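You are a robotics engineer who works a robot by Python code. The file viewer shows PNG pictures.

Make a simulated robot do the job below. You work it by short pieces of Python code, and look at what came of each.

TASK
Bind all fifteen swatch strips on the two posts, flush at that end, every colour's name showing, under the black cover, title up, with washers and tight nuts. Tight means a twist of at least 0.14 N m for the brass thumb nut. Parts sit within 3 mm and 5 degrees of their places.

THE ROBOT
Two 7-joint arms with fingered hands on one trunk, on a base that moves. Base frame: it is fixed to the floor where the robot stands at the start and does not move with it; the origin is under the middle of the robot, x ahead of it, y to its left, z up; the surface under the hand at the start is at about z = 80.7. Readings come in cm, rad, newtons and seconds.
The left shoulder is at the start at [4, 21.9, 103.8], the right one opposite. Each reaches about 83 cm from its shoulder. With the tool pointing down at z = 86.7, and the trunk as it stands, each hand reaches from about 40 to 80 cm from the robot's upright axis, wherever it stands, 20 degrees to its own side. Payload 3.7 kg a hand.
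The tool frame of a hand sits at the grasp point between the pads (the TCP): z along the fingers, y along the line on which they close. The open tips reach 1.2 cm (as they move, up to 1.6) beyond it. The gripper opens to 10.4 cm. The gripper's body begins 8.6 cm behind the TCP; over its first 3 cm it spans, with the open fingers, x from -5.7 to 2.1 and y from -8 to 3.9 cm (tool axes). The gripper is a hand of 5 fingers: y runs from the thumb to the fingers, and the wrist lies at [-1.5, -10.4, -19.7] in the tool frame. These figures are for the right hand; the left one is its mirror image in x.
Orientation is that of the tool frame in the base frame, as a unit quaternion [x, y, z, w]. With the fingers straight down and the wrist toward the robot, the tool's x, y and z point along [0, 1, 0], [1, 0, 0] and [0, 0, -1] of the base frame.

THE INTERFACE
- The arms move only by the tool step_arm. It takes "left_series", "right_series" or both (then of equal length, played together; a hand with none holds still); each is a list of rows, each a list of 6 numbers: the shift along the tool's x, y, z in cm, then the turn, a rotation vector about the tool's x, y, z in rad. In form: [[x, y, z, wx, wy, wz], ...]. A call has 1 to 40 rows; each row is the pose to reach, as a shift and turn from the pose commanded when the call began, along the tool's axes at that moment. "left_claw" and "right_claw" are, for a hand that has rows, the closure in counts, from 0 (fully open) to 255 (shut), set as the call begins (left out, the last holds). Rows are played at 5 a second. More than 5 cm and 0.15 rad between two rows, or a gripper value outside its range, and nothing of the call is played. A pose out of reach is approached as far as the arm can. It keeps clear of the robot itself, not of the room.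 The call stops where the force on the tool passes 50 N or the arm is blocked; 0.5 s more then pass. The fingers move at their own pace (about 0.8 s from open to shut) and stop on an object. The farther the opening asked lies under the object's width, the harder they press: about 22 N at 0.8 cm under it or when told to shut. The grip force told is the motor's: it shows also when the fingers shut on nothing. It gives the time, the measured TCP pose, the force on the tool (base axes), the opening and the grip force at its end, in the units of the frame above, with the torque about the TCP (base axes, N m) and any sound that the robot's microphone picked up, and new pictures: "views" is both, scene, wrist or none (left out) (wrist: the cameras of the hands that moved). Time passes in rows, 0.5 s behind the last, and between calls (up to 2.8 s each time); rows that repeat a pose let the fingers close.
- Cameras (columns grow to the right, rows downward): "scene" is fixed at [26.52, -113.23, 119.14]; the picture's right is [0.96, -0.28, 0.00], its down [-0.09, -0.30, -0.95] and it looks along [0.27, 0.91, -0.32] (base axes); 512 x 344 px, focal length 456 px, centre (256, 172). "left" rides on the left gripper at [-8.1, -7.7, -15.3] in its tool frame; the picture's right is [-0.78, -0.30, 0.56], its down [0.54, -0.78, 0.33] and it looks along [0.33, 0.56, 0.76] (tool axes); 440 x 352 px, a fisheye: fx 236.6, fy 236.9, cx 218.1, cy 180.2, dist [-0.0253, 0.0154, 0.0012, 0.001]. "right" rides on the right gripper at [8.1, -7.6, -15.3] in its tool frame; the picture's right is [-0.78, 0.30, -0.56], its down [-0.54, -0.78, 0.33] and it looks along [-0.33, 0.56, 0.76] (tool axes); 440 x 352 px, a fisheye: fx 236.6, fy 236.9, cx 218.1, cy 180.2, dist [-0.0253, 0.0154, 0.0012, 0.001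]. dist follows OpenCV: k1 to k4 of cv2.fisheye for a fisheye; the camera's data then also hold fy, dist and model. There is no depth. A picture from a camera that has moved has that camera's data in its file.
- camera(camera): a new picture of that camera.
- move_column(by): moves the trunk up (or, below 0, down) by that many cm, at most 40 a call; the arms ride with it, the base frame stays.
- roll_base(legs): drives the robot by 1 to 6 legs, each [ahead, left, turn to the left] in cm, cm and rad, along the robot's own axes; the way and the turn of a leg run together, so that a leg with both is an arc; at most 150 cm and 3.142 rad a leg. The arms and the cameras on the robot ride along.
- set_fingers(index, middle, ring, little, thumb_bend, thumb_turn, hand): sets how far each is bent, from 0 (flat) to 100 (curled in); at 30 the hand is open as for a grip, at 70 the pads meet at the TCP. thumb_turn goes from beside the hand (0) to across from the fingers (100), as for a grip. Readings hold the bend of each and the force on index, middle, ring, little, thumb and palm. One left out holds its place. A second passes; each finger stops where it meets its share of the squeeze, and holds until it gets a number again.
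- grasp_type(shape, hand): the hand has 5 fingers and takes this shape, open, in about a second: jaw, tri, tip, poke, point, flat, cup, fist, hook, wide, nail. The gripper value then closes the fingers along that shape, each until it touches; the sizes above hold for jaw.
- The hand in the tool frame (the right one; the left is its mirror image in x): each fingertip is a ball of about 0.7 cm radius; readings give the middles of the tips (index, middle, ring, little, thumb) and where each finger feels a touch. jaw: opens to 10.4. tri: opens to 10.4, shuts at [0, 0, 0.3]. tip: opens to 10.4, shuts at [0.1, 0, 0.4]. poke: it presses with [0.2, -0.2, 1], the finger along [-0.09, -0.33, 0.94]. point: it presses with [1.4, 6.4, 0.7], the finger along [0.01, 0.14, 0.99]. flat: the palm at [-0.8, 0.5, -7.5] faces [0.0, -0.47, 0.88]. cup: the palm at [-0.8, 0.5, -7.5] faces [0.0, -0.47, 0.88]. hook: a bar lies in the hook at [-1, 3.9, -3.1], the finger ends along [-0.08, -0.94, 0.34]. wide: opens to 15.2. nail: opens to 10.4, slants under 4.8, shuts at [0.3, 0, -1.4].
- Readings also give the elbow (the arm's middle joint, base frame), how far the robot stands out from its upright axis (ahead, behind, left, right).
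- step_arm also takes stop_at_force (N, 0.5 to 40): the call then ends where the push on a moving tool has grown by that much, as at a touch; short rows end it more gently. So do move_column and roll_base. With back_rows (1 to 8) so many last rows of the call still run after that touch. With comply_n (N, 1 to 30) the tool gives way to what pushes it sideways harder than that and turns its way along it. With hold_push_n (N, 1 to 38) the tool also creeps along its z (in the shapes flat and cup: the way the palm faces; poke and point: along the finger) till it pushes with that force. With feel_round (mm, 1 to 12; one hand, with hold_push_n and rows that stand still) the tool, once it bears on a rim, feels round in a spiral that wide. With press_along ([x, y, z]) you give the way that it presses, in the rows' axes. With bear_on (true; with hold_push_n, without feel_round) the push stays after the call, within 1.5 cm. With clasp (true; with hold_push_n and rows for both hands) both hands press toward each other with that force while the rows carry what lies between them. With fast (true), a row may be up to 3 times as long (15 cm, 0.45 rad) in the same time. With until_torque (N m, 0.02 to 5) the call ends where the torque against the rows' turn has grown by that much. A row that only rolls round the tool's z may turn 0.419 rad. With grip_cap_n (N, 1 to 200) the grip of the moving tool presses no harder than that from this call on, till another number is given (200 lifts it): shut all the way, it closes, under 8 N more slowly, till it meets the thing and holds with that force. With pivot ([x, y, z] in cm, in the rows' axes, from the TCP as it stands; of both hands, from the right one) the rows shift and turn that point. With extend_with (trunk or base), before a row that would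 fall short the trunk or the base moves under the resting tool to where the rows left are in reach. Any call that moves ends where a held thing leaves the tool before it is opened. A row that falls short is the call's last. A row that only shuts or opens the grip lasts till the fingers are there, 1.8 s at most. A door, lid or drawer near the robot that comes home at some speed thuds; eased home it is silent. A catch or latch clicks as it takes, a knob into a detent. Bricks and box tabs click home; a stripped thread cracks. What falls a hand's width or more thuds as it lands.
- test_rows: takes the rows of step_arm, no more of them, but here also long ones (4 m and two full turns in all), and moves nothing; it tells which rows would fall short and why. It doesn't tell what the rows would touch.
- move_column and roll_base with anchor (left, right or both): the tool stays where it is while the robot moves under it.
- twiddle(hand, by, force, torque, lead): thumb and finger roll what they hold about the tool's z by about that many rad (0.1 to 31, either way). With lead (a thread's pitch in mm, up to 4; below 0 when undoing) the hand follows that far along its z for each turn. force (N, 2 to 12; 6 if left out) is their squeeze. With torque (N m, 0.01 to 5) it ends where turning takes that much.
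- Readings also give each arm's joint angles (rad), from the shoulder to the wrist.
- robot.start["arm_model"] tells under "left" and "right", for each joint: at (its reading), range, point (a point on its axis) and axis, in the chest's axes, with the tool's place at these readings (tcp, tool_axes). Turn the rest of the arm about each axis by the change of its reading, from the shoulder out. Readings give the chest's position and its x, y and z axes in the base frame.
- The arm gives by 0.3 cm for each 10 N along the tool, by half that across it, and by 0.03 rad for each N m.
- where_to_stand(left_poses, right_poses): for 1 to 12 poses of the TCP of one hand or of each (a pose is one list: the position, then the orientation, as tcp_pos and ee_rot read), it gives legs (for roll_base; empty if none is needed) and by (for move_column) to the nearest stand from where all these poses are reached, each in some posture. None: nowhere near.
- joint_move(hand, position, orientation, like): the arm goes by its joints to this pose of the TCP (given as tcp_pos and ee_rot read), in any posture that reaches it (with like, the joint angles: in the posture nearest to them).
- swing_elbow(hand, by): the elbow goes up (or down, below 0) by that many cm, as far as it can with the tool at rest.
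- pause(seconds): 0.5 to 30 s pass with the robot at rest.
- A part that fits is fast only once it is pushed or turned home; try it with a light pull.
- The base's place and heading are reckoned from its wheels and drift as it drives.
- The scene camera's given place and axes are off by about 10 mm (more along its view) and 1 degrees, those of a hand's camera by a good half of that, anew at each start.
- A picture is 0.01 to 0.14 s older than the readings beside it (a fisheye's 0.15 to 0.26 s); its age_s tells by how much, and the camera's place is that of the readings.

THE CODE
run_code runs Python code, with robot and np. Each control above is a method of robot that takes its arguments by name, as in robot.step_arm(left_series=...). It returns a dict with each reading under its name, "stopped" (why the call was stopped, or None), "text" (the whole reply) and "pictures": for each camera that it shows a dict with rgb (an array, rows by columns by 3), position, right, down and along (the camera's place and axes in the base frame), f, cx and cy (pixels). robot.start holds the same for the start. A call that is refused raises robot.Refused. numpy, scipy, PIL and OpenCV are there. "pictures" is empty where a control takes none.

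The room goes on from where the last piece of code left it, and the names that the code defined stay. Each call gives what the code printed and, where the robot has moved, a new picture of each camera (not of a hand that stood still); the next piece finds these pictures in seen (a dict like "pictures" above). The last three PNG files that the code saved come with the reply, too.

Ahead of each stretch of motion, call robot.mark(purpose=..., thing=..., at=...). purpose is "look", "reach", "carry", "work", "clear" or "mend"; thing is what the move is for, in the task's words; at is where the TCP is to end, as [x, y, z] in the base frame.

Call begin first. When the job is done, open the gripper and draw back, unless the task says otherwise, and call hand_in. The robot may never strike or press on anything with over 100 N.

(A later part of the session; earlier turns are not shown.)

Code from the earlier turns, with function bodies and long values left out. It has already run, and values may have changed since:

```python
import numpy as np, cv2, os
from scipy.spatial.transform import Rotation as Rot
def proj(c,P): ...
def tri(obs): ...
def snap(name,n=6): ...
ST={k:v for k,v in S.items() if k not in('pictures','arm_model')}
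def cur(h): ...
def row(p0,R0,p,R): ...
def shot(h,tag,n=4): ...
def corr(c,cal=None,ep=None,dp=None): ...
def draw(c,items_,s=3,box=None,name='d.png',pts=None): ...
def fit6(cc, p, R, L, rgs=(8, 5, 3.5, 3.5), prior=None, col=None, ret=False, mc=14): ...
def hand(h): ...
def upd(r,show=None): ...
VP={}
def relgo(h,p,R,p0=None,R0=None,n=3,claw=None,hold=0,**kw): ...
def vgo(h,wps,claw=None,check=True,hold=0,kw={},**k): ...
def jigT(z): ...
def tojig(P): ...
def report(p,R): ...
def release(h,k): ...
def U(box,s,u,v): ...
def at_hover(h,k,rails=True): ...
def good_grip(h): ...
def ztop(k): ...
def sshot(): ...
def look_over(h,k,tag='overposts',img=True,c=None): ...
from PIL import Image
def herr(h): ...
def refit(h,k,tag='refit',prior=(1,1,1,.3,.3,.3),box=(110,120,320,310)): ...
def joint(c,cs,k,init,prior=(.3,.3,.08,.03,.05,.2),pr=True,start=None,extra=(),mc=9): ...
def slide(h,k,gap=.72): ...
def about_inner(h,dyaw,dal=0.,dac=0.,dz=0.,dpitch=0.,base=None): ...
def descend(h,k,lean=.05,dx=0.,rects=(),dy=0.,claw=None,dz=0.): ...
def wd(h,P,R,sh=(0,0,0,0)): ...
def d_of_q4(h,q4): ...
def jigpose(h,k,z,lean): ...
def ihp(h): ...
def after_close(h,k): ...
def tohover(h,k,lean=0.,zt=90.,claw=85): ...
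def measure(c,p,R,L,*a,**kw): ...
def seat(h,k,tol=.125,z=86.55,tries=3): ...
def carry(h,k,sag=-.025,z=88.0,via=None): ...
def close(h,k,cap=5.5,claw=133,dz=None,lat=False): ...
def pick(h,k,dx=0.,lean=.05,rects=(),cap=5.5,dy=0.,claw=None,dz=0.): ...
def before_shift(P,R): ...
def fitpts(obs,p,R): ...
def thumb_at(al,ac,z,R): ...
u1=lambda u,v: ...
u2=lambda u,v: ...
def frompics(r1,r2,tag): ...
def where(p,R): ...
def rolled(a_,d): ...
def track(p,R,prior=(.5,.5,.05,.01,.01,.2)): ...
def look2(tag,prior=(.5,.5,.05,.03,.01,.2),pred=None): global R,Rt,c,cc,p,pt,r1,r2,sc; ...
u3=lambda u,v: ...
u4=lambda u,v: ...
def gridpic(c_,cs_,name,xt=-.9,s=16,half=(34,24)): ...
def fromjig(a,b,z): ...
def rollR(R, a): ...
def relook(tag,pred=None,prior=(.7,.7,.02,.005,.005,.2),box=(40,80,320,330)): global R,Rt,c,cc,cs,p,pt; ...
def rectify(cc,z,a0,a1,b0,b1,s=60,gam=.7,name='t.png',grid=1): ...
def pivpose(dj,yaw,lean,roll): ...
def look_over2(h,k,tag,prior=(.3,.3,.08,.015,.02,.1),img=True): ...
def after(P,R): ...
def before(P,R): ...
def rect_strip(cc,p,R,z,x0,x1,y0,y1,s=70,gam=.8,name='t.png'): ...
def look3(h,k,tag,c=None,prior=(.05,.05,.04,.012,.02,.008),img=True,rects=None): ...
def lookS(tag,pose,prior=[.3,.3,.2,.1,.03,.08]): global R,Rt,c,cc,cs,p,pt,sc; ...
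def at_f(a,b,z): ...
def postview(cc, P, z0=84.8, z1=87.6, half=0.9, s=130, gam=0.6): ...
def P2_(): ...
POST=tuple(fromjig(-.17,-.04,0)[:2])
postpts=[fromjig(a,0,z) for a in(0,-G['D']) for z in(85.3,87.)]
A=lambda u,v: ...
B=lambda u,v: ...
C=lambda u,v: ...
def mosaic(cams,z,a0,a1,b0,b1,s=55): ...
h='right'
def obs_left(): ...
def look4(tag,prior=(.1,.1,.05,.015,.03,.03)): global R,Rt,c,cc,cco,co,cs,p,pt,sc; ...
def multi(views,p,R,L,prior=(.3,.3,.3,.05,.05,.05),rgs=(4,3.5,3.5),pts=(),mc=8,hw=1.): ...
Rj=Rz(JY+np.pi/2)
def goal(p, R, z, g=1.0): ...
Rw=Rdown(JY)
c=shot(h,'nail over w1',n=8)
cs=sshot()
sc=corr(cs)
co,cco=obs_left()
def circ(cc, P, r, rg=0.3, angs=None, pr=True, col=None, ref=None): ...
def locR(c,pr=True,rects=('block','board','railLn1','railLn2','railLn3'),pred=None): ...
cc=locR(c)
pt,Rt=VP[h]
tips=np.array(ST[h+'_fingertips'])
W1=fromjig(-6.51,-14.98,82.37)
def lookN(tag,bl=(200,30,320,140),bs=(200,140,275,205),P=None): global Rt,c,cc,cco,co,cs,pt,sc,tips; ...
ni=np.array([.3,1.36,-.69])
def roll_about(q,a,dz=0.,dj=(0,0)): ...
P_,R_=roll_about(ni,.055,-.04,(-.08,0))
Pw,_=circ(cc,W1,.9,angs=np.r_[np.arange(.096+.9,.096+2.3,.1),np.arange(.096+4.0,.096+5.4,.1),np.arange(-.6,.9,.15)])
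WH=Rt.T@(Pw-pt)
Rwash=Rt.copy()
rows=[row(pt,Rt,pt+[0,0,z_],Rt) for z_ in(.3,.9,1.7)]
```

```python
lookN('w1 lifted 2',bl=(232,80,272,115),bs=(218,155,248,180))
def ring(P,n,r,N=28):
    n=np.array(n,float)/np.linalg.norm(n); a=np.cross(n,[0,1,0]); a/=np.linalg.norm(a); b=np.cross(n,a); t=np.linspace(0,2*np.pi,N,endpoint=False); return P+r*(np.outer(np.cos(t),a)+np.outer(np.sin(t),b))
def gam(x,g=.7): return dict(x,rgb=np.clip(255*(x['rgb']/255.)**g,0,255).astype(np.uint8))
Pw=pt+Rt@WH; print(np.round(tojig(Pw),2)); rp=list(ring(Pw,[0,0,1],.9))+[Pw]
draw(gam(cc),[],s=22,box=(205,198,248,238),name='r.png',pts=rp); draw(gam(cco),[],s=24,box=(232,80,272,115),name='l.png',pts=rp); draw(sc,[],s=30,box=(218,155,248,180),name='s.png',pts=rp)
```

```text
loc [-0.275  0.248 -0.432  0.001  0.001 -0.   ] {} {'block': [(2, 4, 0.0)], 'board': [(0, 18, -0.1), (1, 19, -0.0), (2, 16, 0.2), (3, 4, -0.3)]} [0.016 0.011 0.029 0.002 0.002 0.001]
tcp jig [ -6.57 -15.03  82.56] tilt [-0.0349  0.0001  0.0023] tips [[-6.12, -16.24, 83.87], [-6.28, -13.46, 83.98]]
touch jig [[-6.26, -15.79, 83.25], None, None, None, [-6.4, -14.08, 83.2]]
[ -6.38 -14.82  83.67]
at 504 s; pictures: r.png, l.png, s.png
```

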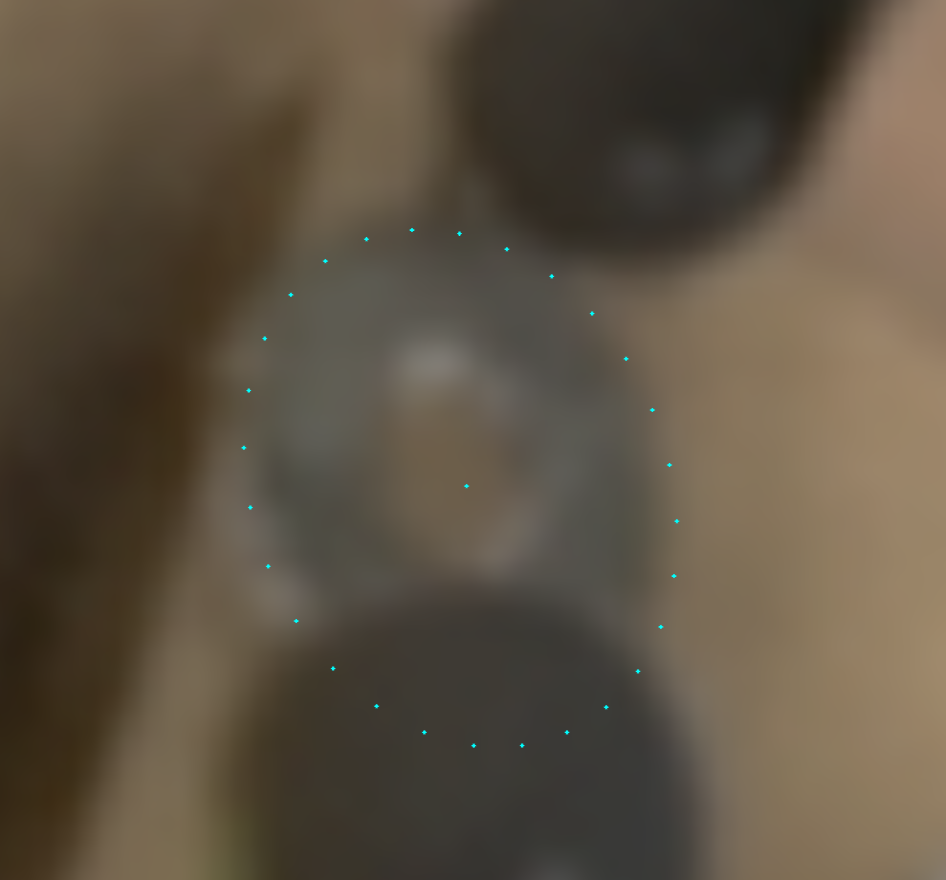

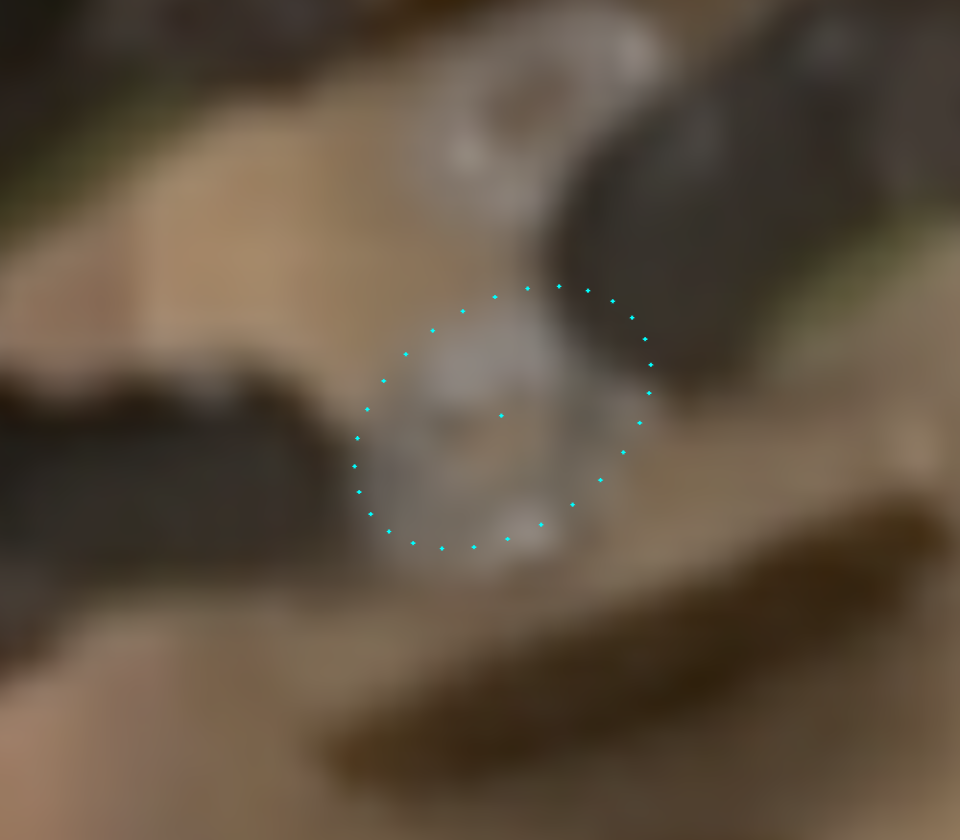

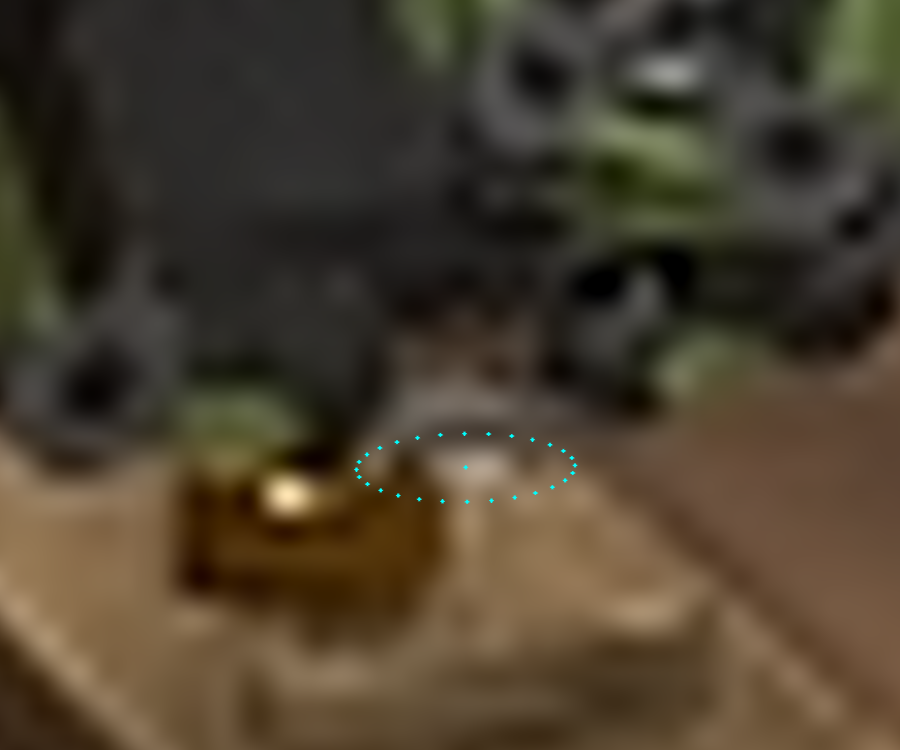

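```python
WH=np.array([.23,-.13,-1.09]); VP[h]=(cur(h)[0]+[-.2,.12,-.2],Rwash); pt,Rt=VP[h]
def at_w(a,b,z): return fromjig(a,b,z)-Rwash@WH
vgo(h,[(at_w(-5.8,-13.5,87.8),Rwash),(at_w(-3.5,-9,88.8),Rwash),(at_w(0,-.6,88.7),Rwash),(at_w(0,0,87.65),Rwash)],v=2.2,w=.06,smooth=.6,acc=2.5,hold=3); hand(h)
def lookP(tag,a=0.,zc=87.,r=.9,off=None,g=.65):
    global c,cc,cs,sc,co,cco,pt,Rt,tips,Pw,BX
    c=shot(h,tag,n=8); cs=snap('scene',6); cs['h']='scene'; cs['cx']+=.22; sc=corr(cs); co,cco=obs_left(); cc=locR(c,pred=VP[h]); pt,Rt=VP[h]; tips=np.array(ST[h+'_fingertips'])
    Pw=pt+Rt@(WH if off is None else off); print('part (jig, from post)',np.round(tojig(Pw)-[a,0,0],3),'tilt',np.round(Rot.from_matrix(Rw.T@Rt).as_rotvec(),4))
    rp=list(ring(Pw,[0,0,1],r))+[Pw]+[fromjig(a,0,z_) for z_ in(85.65,86.3,87.)]; BX={}
    for n,v,hw,s in(('r',cc,27,18),('l',cco,22,22),('s',sc,17,28)):
        u=np.round(proj(v,fromjig(a,0,zc))).astype(int); box=(u[0]-hw,max(0,u[1]-hw),u[0]+hw,u[1]+hw); BX[n]=(box,s); draw(gam(v,g if n!='s' else .8),[],s=s,box=box,name=n+'.png',pts=rp)
def pk(n,u,v): return ({'r':cc,'l':cco,'s':sc}[n],U(BX[n][0],BX[n][1],u,v))
lookP('w1 over post')
```

```text
right t 506.6 p [36.06 -3.95 86.88] psi 0.0919 tilt [ 0.003 -0.032] F [-0.3, 0.0, 0.7] gap 1.11 grip 2.8 q [ 1.89  0.14 -1.65  2.39 -1.97  1.64 -1.06] chest z 103.11
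{'tcp_pos': [36.06, -3.95, 86.88], 'force': [-0.3, 0.0, 0.7], 'finger_gap': 1.11, 'grasp_force': 2.8, 'bend': [73.0, 98.0, 99.0, 100.0, 50.0, 100.0], 'finger forces': [3.1, 0.0, 0.0, 0.0, 3.2, 0.0], 'fingertips': [[0.46, 1.26, -1.26], [-0.82, -0.24, -5.49], [-2.51, -0.62, -6.01], [-3.68, -0.65, -6.61], [0.29, -1.52, -1.47]], 'touch': [[0.3, 0.85, -0.7], None, None, None, [0.27, -1.03, -0.67]]}
loc [-0.146  0.015 -0.094  0.002  0.001 -0.002] {} {'block': [(3, 7, 0.1)], 'board': [(0, 15, 0.0), (1, 7, 0.5)], 'railLn1': [(0, 25, -0.1)], 'railLn2': [(0, 41, 0.0)], 'railLn3': [(0, 50, 0.1)]} [0.018 0.027 0.024 0.001 0.001 0.001]
part (jig, from post) [ 0.005 -0.23  87.695] tilt [-0.0336  0.003   0.0031]
at 507 s; pictures: scene, right, r.png, l.png, s.png
```

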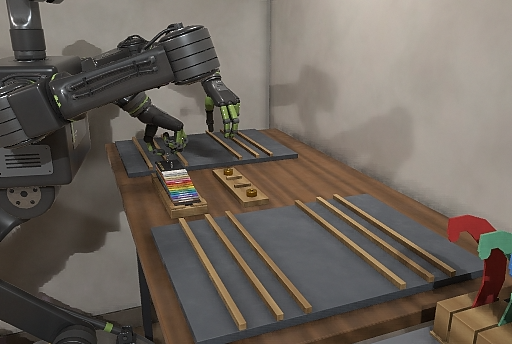

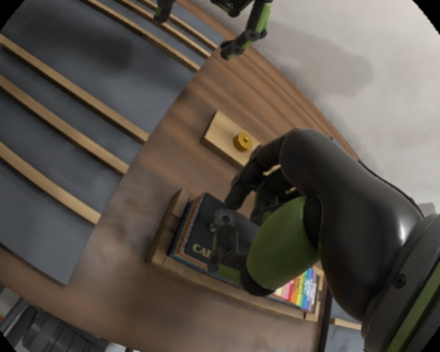

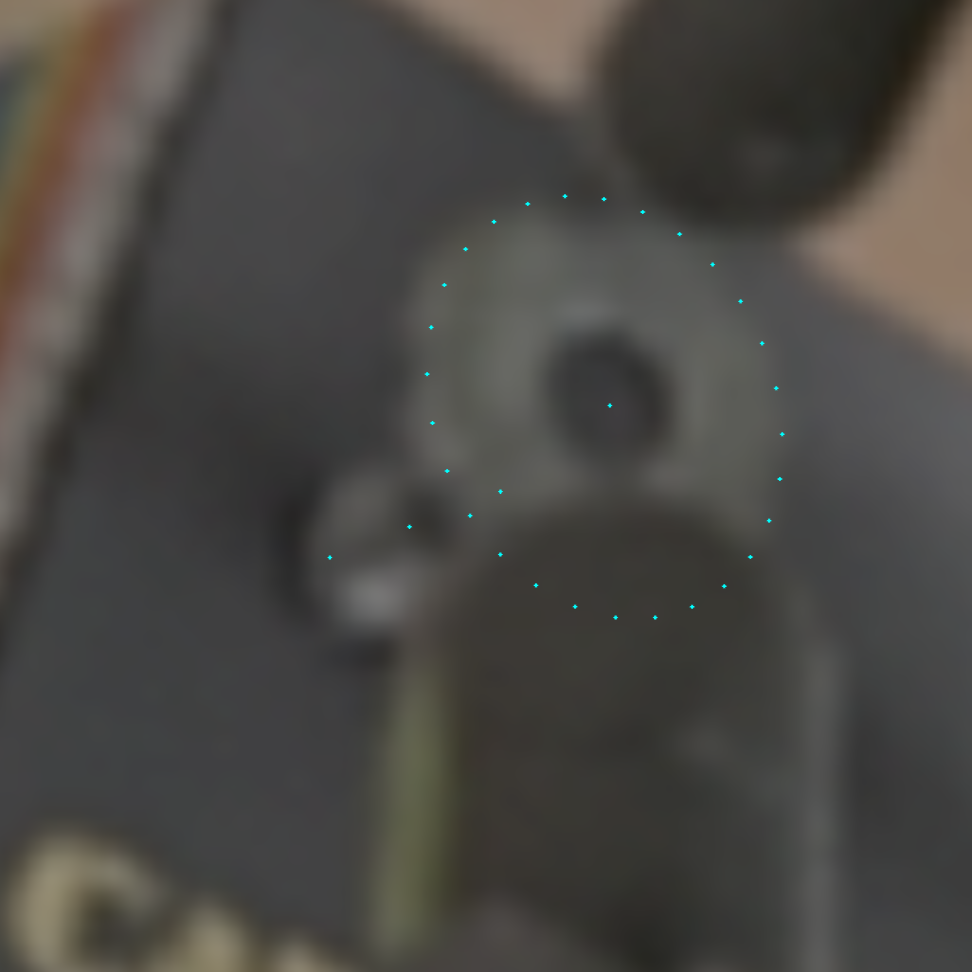

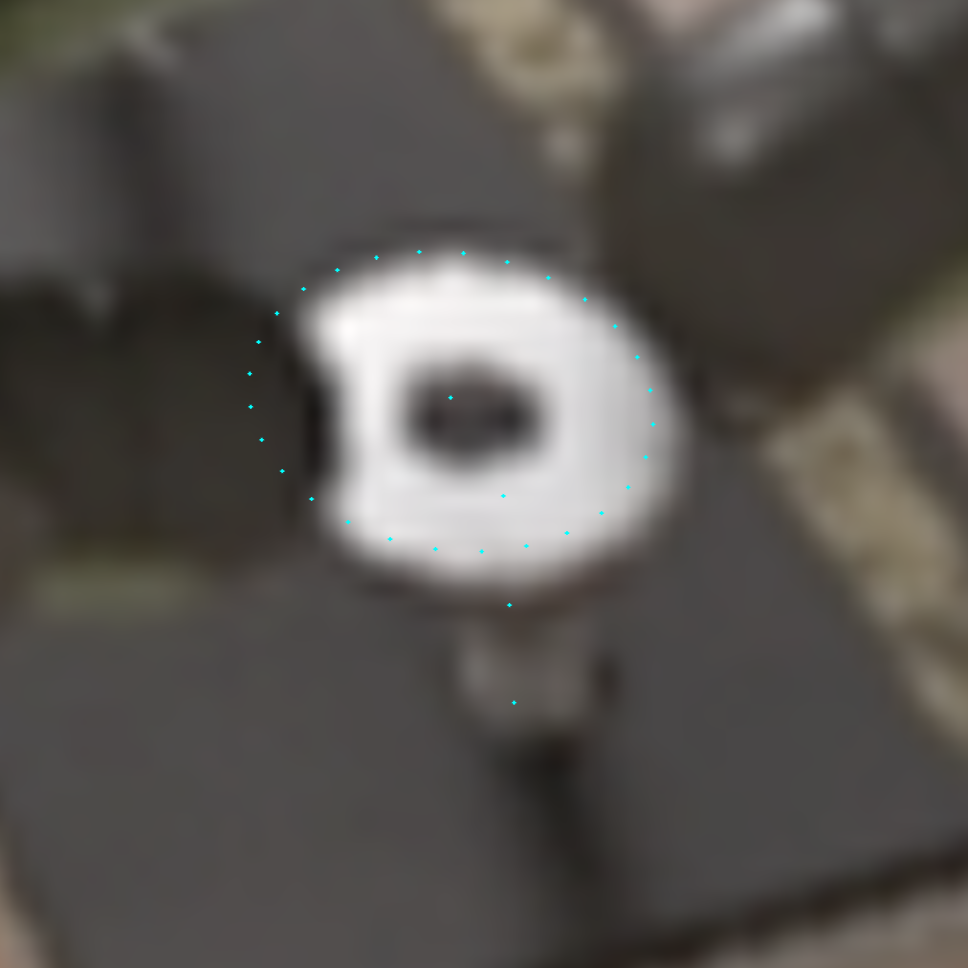

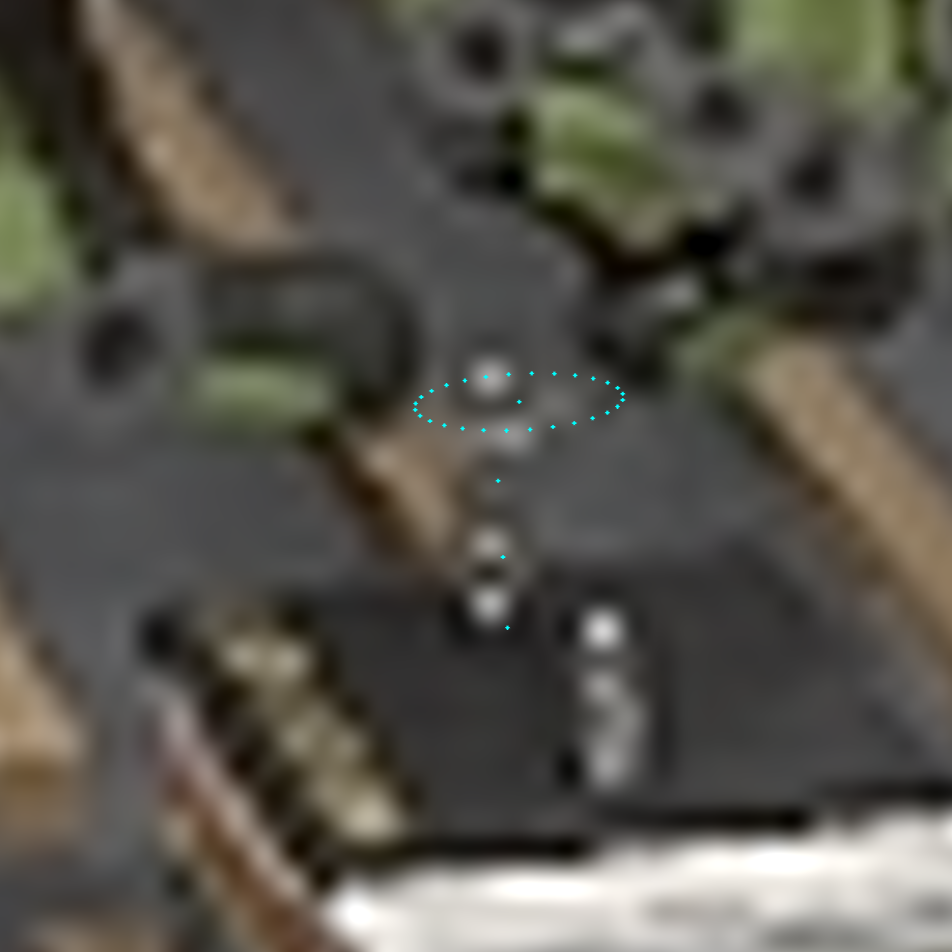

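```python
Pb,res=tri([pk('r',364,553),pk('l',526,688)]); print('post foot',np.round(tojig(Pb),3),res)
Pw2,res=tri([pk('r',609,399),pk('l',470,408)]); print('washer',np.round(tojig(Pw2),3),res, 'in tool',np.round(Rt.T@(Pw2-pt),3))
p,R,info=fit6(cco,*jigT(85.65),7.8,rgs=(4,3.5),prior=[1,1,.1,.005,.005,.05],mc=8); report(p,R); print(info)
p,R,info=fit6(cc,*jigT(85.65),7.8,rgs=(4,3.5),prior=[1,1,.1,.005,.005,.05],mc=8); report(p,R); print(info)
ims=[postview(v,fromjig(0,0,0),z0=85,z1=88,half=1.1,s=150)[0] for v in(cc,cco,sc)]; Image.fromarray(np.hstack(ims)).save('t.png')
draw(gam(cc),[(*jigT(85.65),7.8)],s=7,box=(140,170,280,300),name='r.png',pts=postpts); draw(gam(cco),[(*jigT(85.65),7.8)],s=10,box=(325,10,435,125),name='l.png',pts=postpts)
```

```text
post foot [ 0.003  0.023 85.826] [array([-0.9, -0. ]), array([-0.4, -0.6])]
washer [ 0.088 -0.199 87.746] [array([-0.6,  0. ]), array([-0.3, -0.4])] in tool [ 0.313 -0.159 -1.141]
outer hole (along,across,z) [-0.151  0.031 85.676] inner [-0.148 -0.147 85.677] roll,pitch,yaw [0.0006 0.0002 0.0372]
{'n': [6, 9, 0, 3], 'holes': 0, 'med': 0.28, 'sd': array([0.037, 0.142, 0.099, 0.005, 0.005, 0.011])}
outer hole (along,across,z) [-0.023  0.081 85.668] inner [-0.023  0.082 85.667] roll,pitch,yaw [-0.0003 -0.0001 -0.0002]
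{'n': [2, 1, 6, 0], 'holes': 0, 'med': 0.06, 'sd': array([0.047, 0.037, 0.089, 0.005, 0.005, 0.013])}
at 507 s; pictures: t.png, r.png, l.png
```

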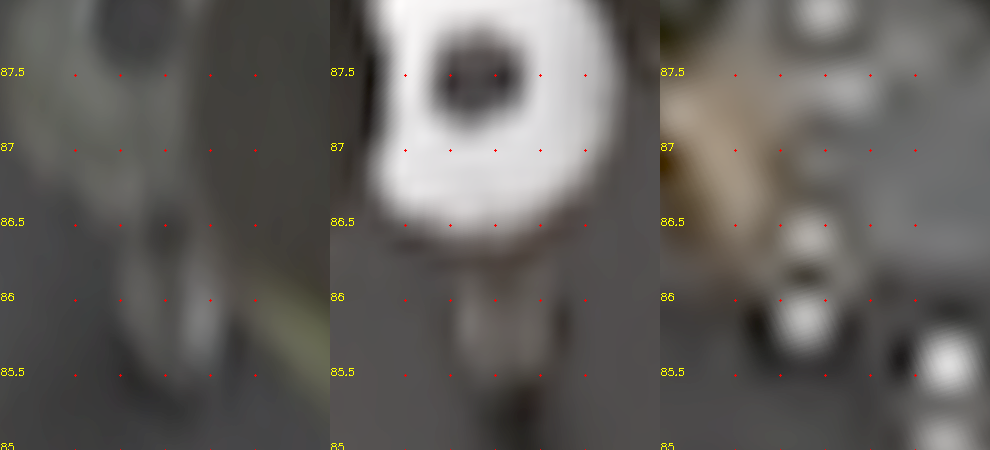

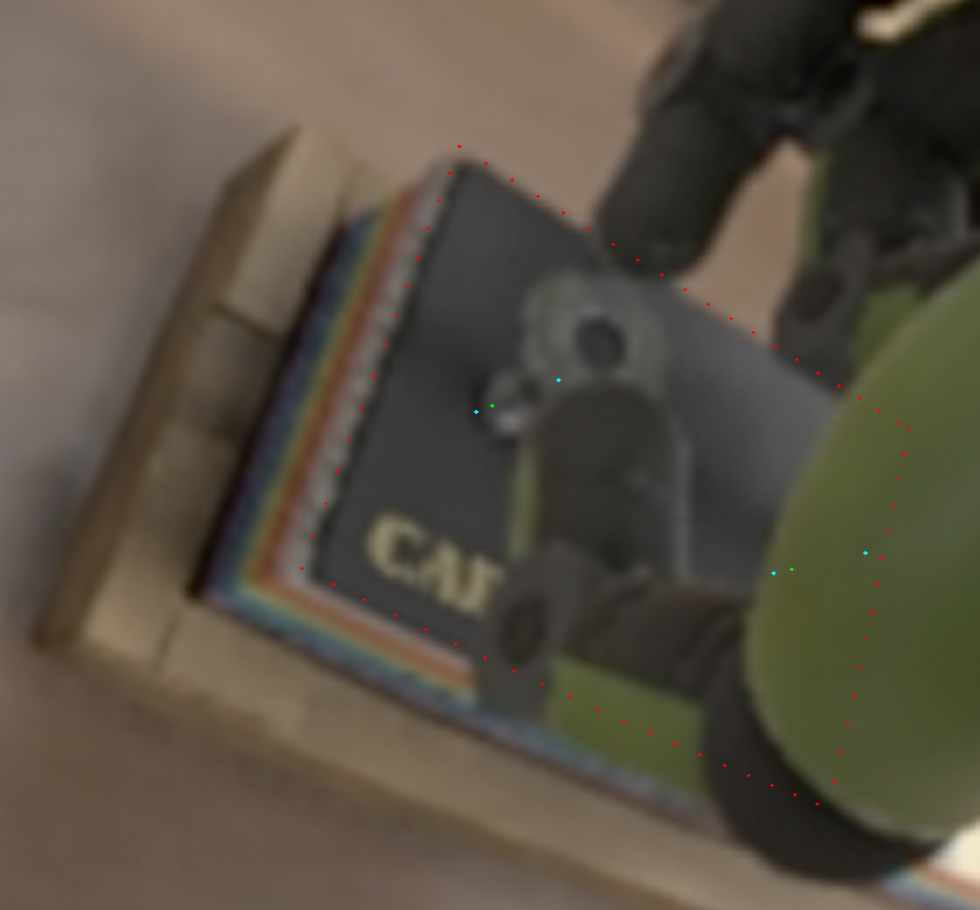

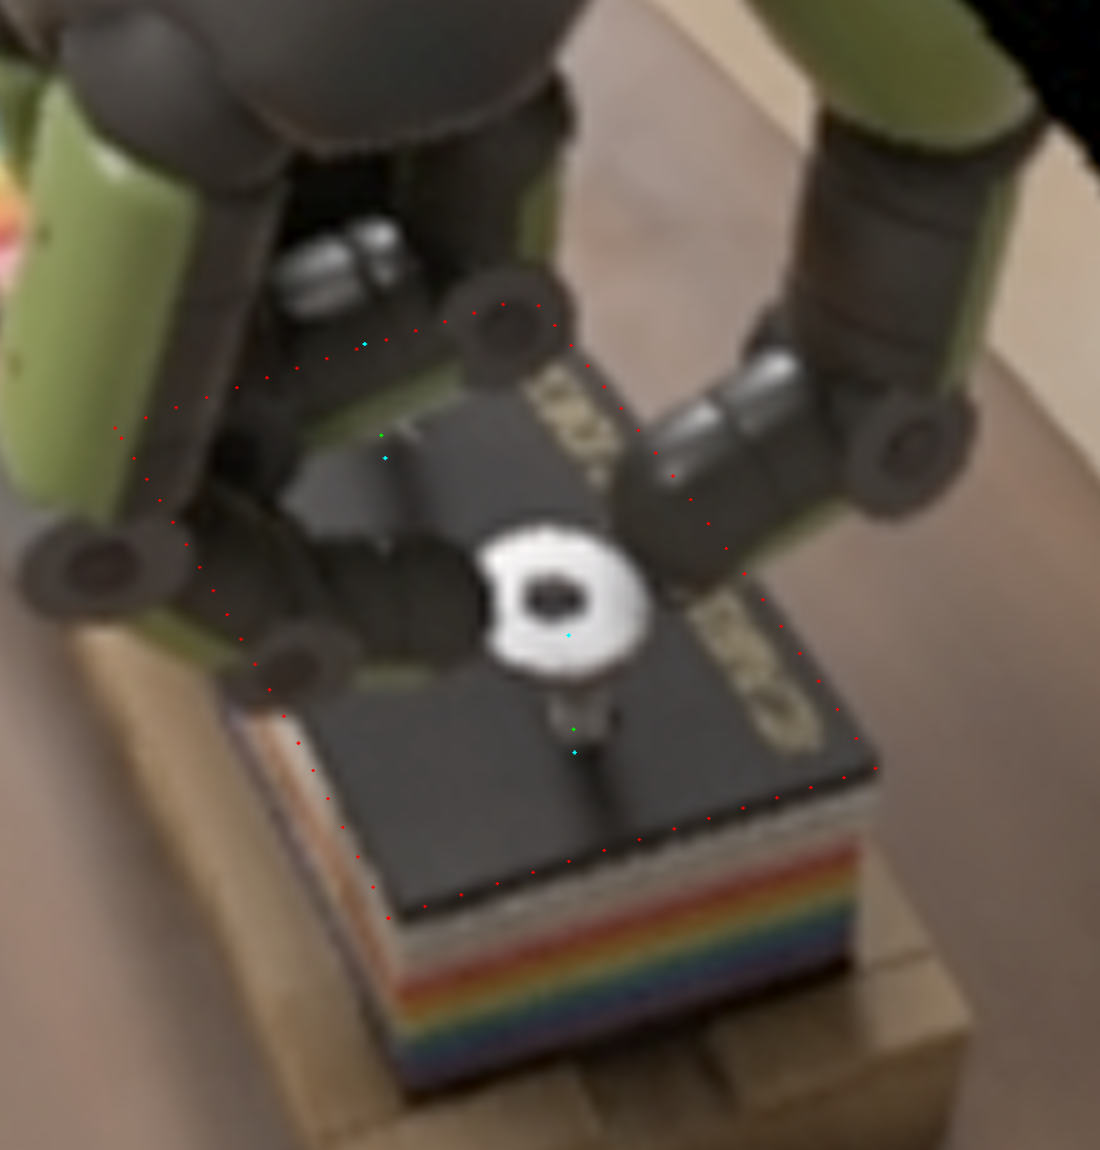

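```python
WH=np.array([.28,-.15,-1.12])
relgo(h,pt+Rj@[-.05,.24,-.4],Rt,n=3,hold=3); hand(h); lookP('w1 align')
```

```text
{'tcp_pos': [35.74, -4.02, 86.36], 'force': [-0.1, -1.0, -0.8], 'finger_gap': 1.11, 'grasp_force': 2.5, 'bend': [73.0, 98.0, 99.0, 100.0, 50.0, 100.0], 'finger forces': [3.2, 0.0, 0.0, 0.1, 3.2, 0.1], 'fingertips': [[0.46, 1.26, -1.26], [-0.82, -0.24, -5.49], [-2.51, -0.62, -6.01], [-3.68, -0.65, -6.61], [0.29, -1.52, -1.47]], 'touch': [[0.38, 0.82, -0.71], None, None, None, [0.29, -1.02, -0.68]]}
loc [-0.16  -0.001 -0.202  0.003  0.002 -0.001] {} {'block': [(3, 7, -0.0)], 'board': [(0, 15, 0.0), (1, 7, 0.5)], 'railLn1': [(0, 26, -0.1)], 'railLn2': [(0, 42, 0.1)], 'railLn3': [(0, 50, 0.0)]} [0.017 0.027 0.023 0.001 0.001 0.001]
part (jig, from post) [ 0.018  0.047 87.288] tilt [-0.0325  0.0027  0.0027]
at 508 s; pictures: scene, right, r.png, l.png, s.png
```

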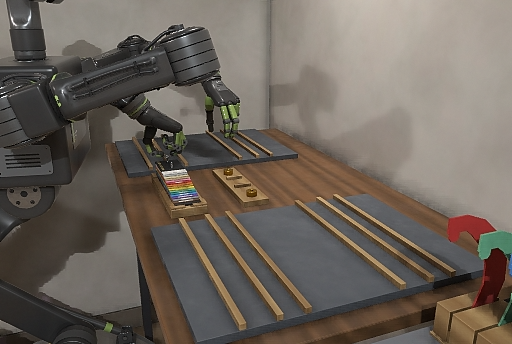

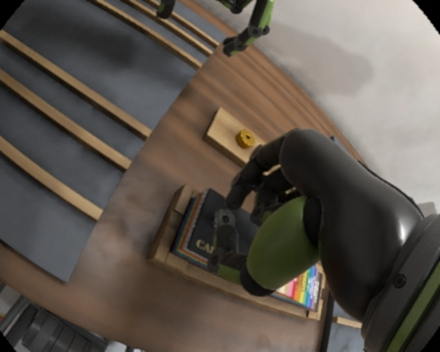

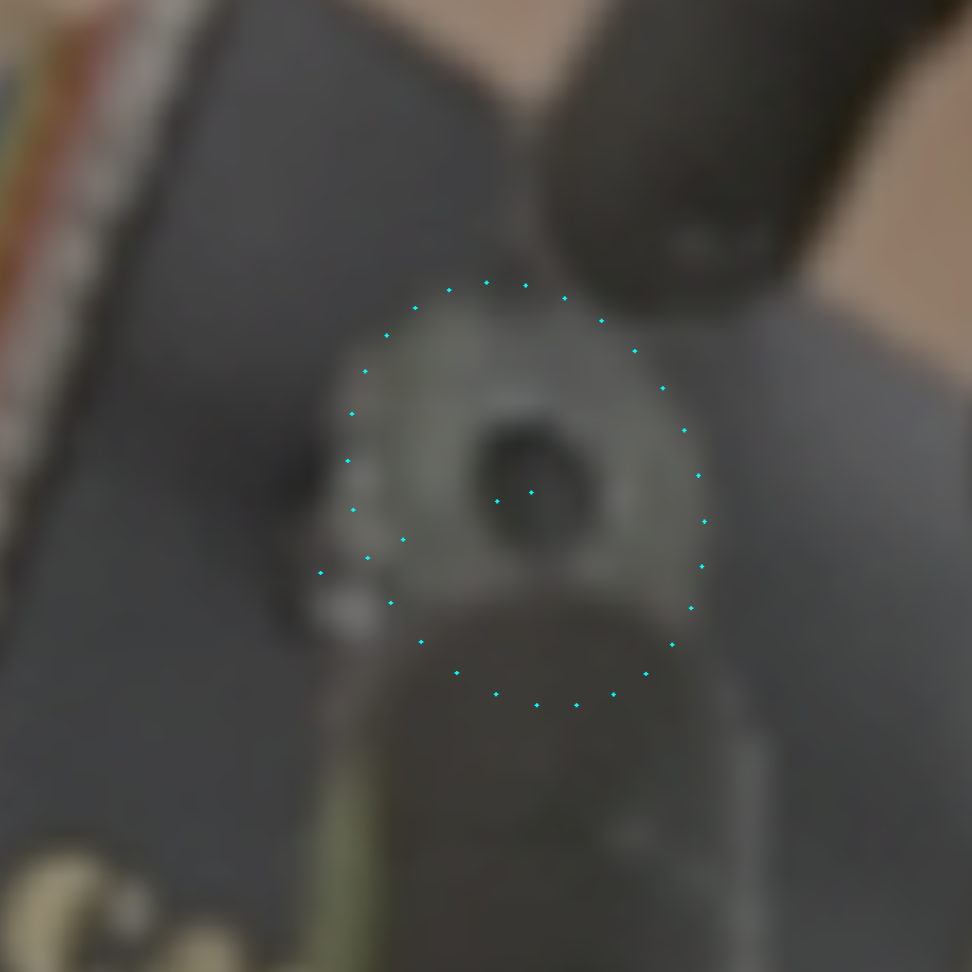

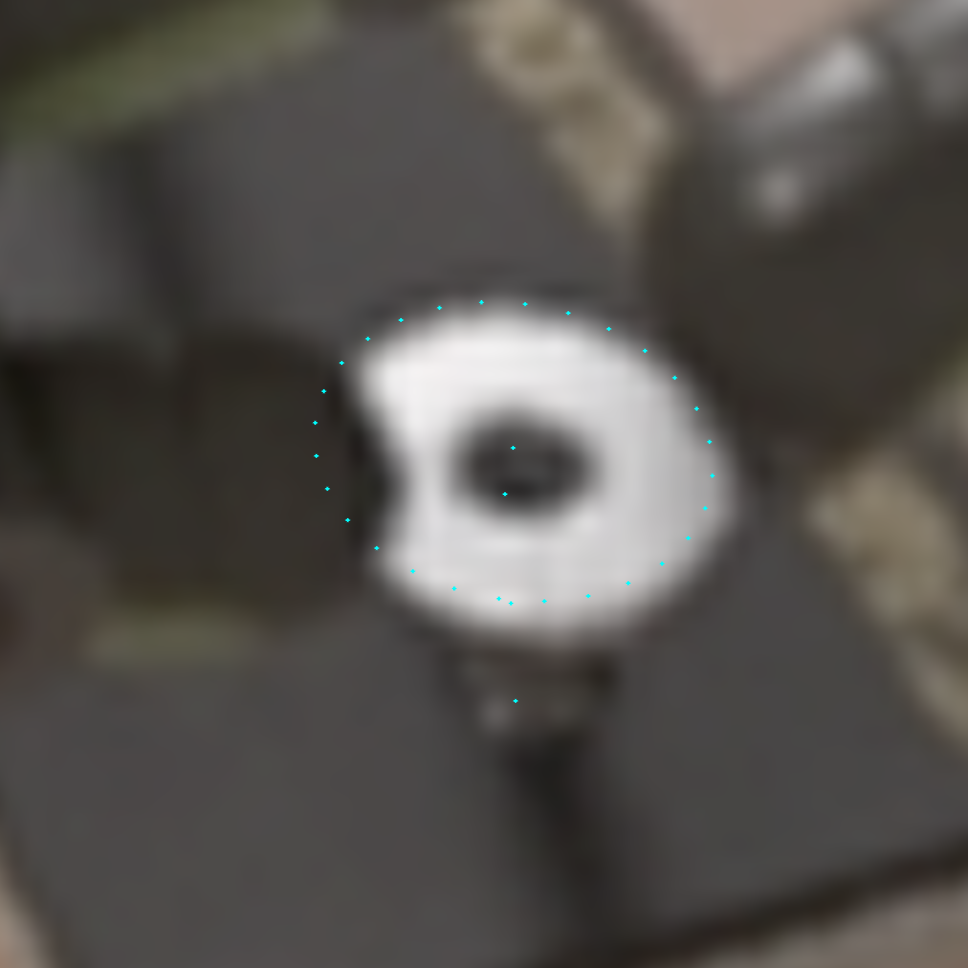

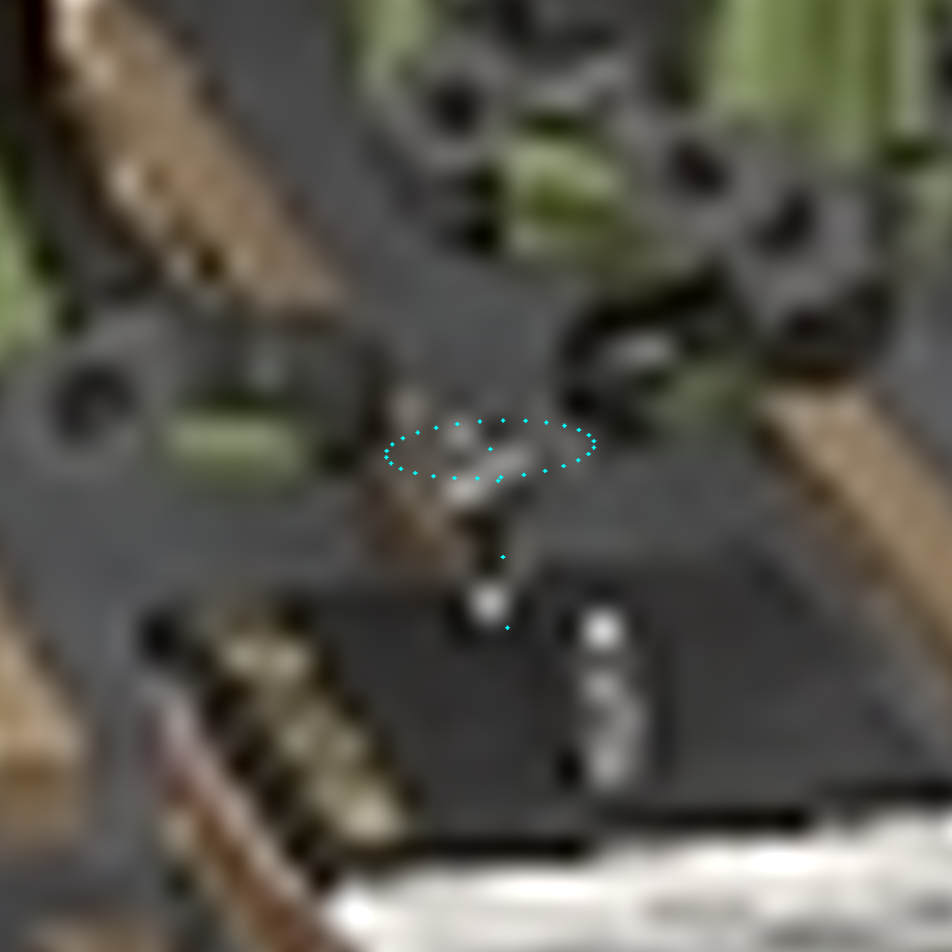

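```python
rows=[row(pt,Rt,pt+Rj@[-.025,0,-z_],Rt) for z_ in(.1,.25,.45,.7,1.0,1.2,1.2,1.2)]
upd(robot.step_arm(right_series=rows,stop_at_force=2.5)); VP[h]=(pt+[0,0,-1.2],Rt); hand(h); lookP('w1 down',zc=86.5)
```

```text
STOPPED: stopped in row 6 (right hand): the held thing left the tool; the commanded pose is now the measured one
  >> stopped in row 6 (right hand): the held thing left the tool; the commanded pose is now the measured one
{'tcp_pos': [35.73, -4.03, 85.55], 'force': [-1.4, 1.1, 0.3], 'finger_gap': 0.04, 'grasp_force': 3.6, 'bend': [74.0, 95.0, 95.0, 96.0, 50.0, 100.0], 'finger forces': [0.6, 0.1, 0.1, 0.1, 0.7, 0.1], 'fingertips': [[0.39, 0.93, -1.07], [-0.75, -0.61, -5.08], [-2.45, -0.64, -5.54], [-3.71, -0.94, -6.2], [0.18, -0.94, -1.45]], 'touch': [[0.35, 0.39, -1.2], None, None, None, [0.37, -0.34, -1.23]]}
loc [-0.147  0.103 -0.298  0.003  0.004 -0.   ] {} {'block': [(3, 6, 0.1)], 'board': [(0, 16, -0.1), (1, 8, 0.3)], 'railLn1': [(0, 25, -0.2)], 'railLn2': [(0, 41, 0.1)], 'railLn3': [(0, 48, 0.1)]} [0.018 0.026 0.023 0.001 0.001 0.001]
part (jig, from post) [-0.017  0.084 86.355] tilt [-0.0313  0.0028  0.0022]
at 510 s; pictures: scene, right, r.png, l.png, s.png
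```

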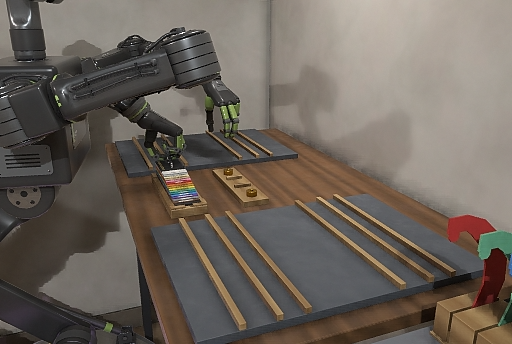

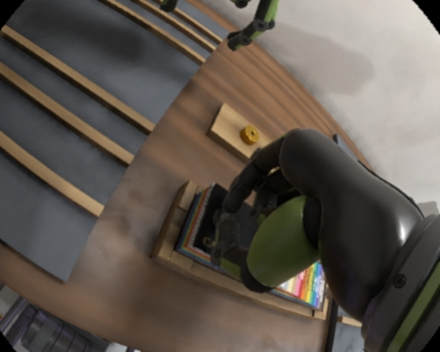

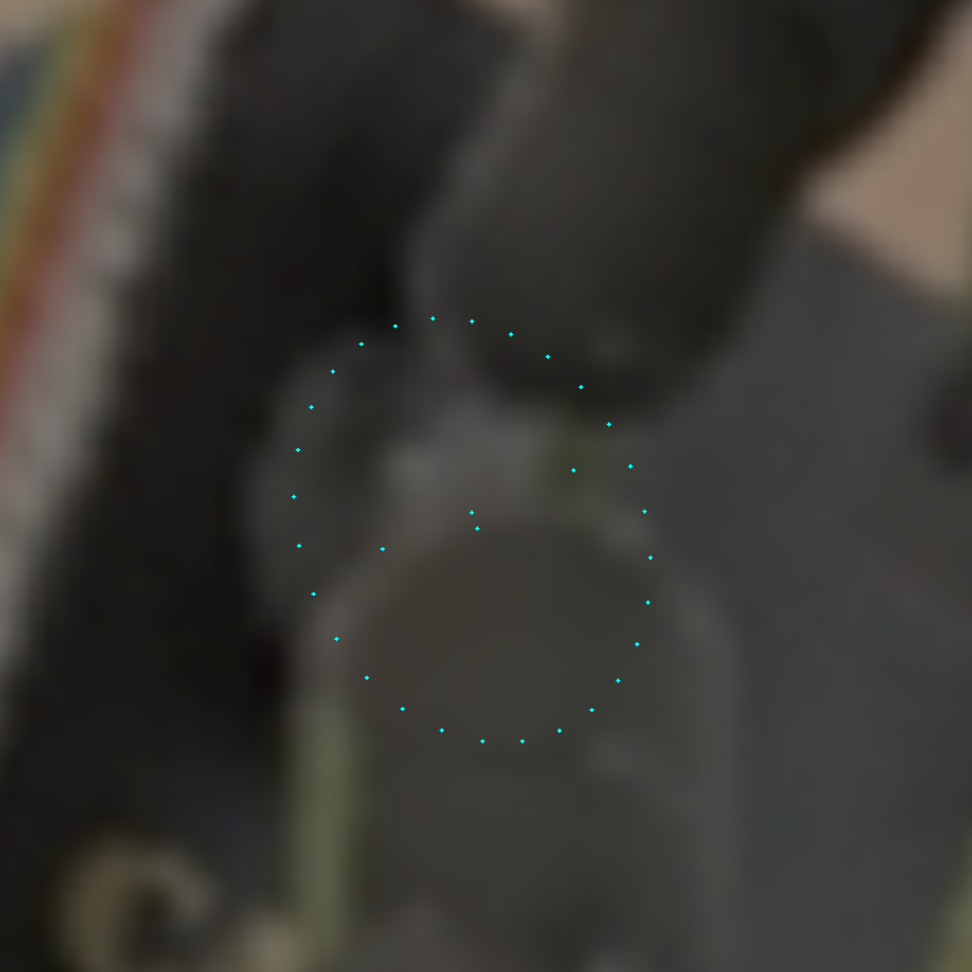

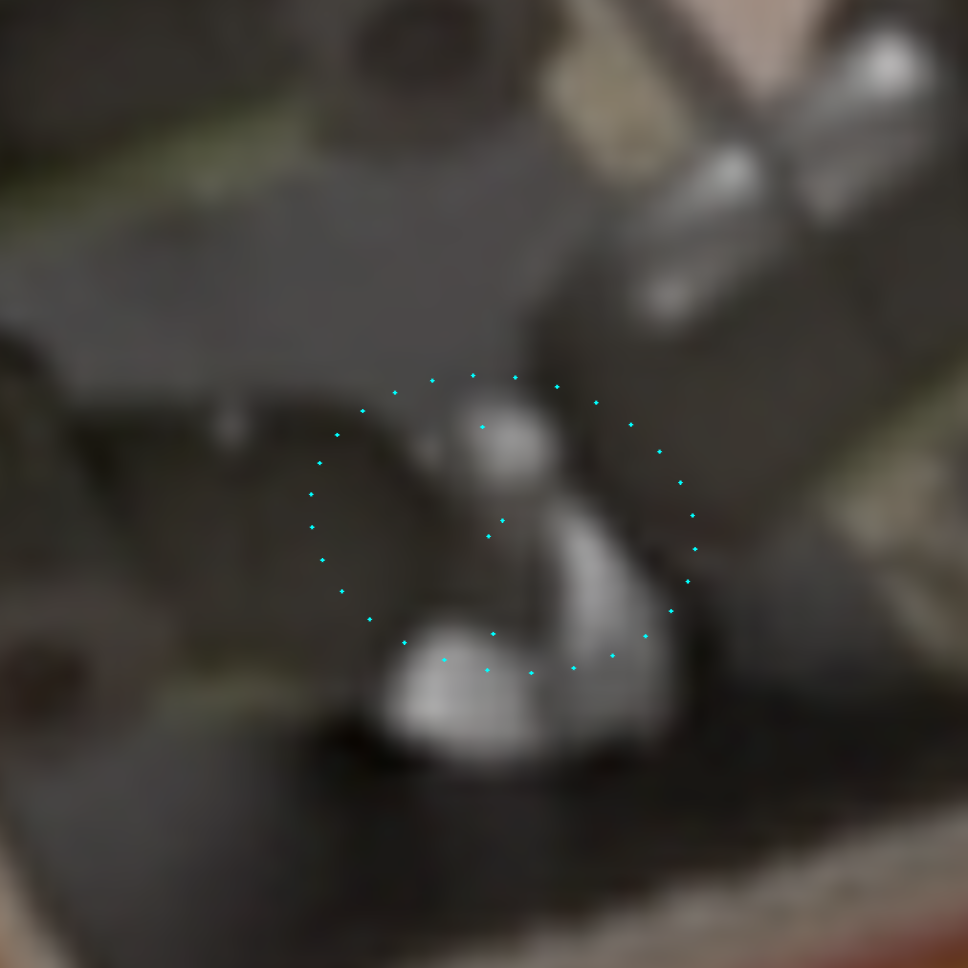

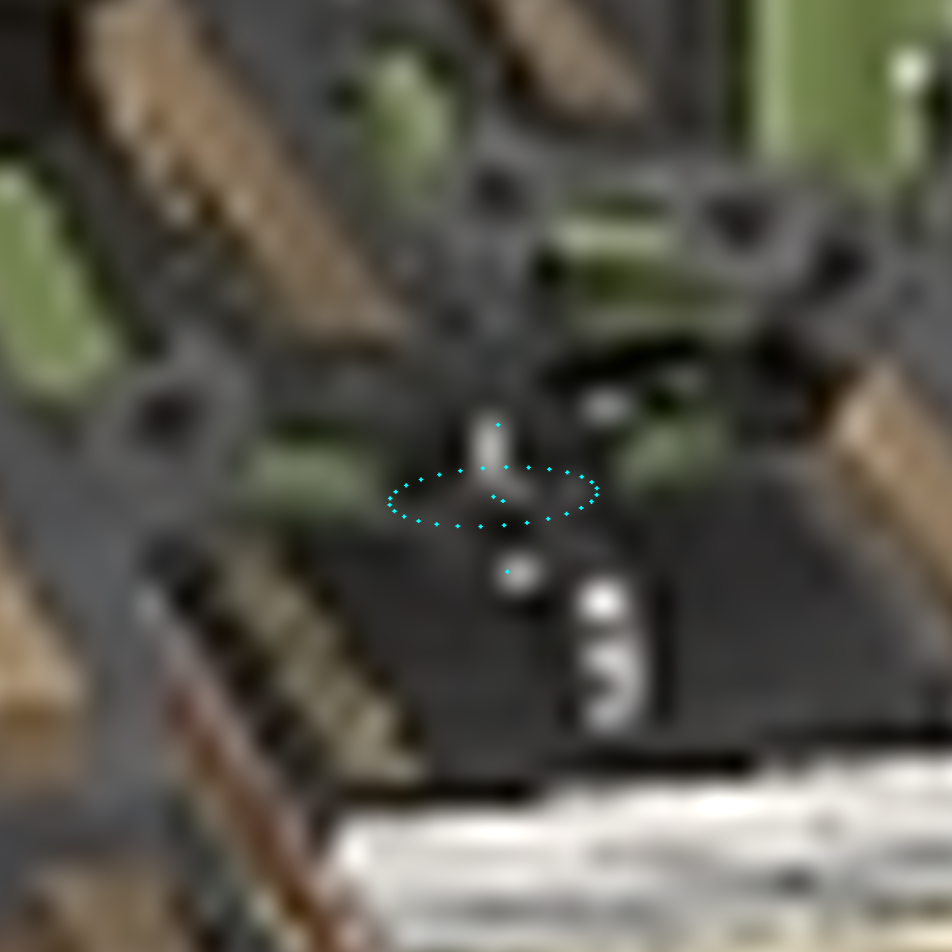

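```python
pt,Rt=VP[h]; Rn=rollR(Rw,.02); W2p=fromjig(-10.97,-15.06,81.58); mid=np.array([.22,-.05,-1.])
def at_m(P,z,R=None): R=Rn if R is None else R; return np.r_[(P-R@mid)[:2],z]
robot.mark(purpose='clear',thing='washer',at=[float(pt[0]),float(pt[1]),88.0])
upd(robot.step_arm(right_series=[[0]*6]*2,right_claw=196,grip_cap_n=200))
robot.mark(purpose='reach',thing='second washer',at=[float(W2p[0]),float(W2p[1]),80.5])
vgo(h,[(np.r_[pt[:2],88.],Rt),(at_m(fromjig(-7,-10,0),87.8),Rn),(at_m(W2p,84.5),Rn),(at_m(W2p,81.9),Rn)],v=2.6,w=.06,smooth=.6,acc=2.5,hold=3); hand(h)
lookN('over w2',P=[W2p]); Pw,_=circ(cc,W2p,.9)
draw(gam(cco),[],s=10,box=(325,10,435,125),name='s.png')
```

```text
right t 514.0 p [ 51.8  -13.6   82.55] psi 0.0934 tilt [ 0.003 -0.024] F [-0.3, -0.2, 0.1] gap 2.45 grip 0.0 q [ 1.74  0.56 -1.79  2.09 -2.2   1.27 -1.65] chest z 103.11
{'tcp_pos': [51.8, -13.6, 82.55], 'force': [-0.3, -0.2, 0.1], 'finger_gap': 2.45, 'grasp_force': 0.0, 'bend': [71.0, 93.0, 95.0, 96.0, 50.0, 100.0], 'finger forces': [0.1, 0.0, 0.1, 0.0, 0.0, 0.0], 'fingertips': [[0.34, 1.97, -1.42], [-0.87, -0.35, -4.73], [-2.45, -0.64, -5.54], [-3.71, -0.94, -6.2], [0.2, -1.97, -1.51]]}
loc [-0.201 -0.029 -0.172  0.     0.    -0.001] {} {'board': [(0, 28, -0.1), (1, 30, -0.1), (2, 16, 0.0)]} [0.017 0.017 0.035 0.002 0.002 0.001]
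tcp jig [-11.17 -15.06  82.21] tilt [-0.0246 -0.0029  0.002 ] tips [[-10.83, -17.0, 83.68], [-10.96, -13.06, 83.67]]
circle [-10.971 -15.016  81.58 ] r 0.924 n 22 med 0.015
at 514 s; pictures: scene, right, r.png, l.png, s.png
```

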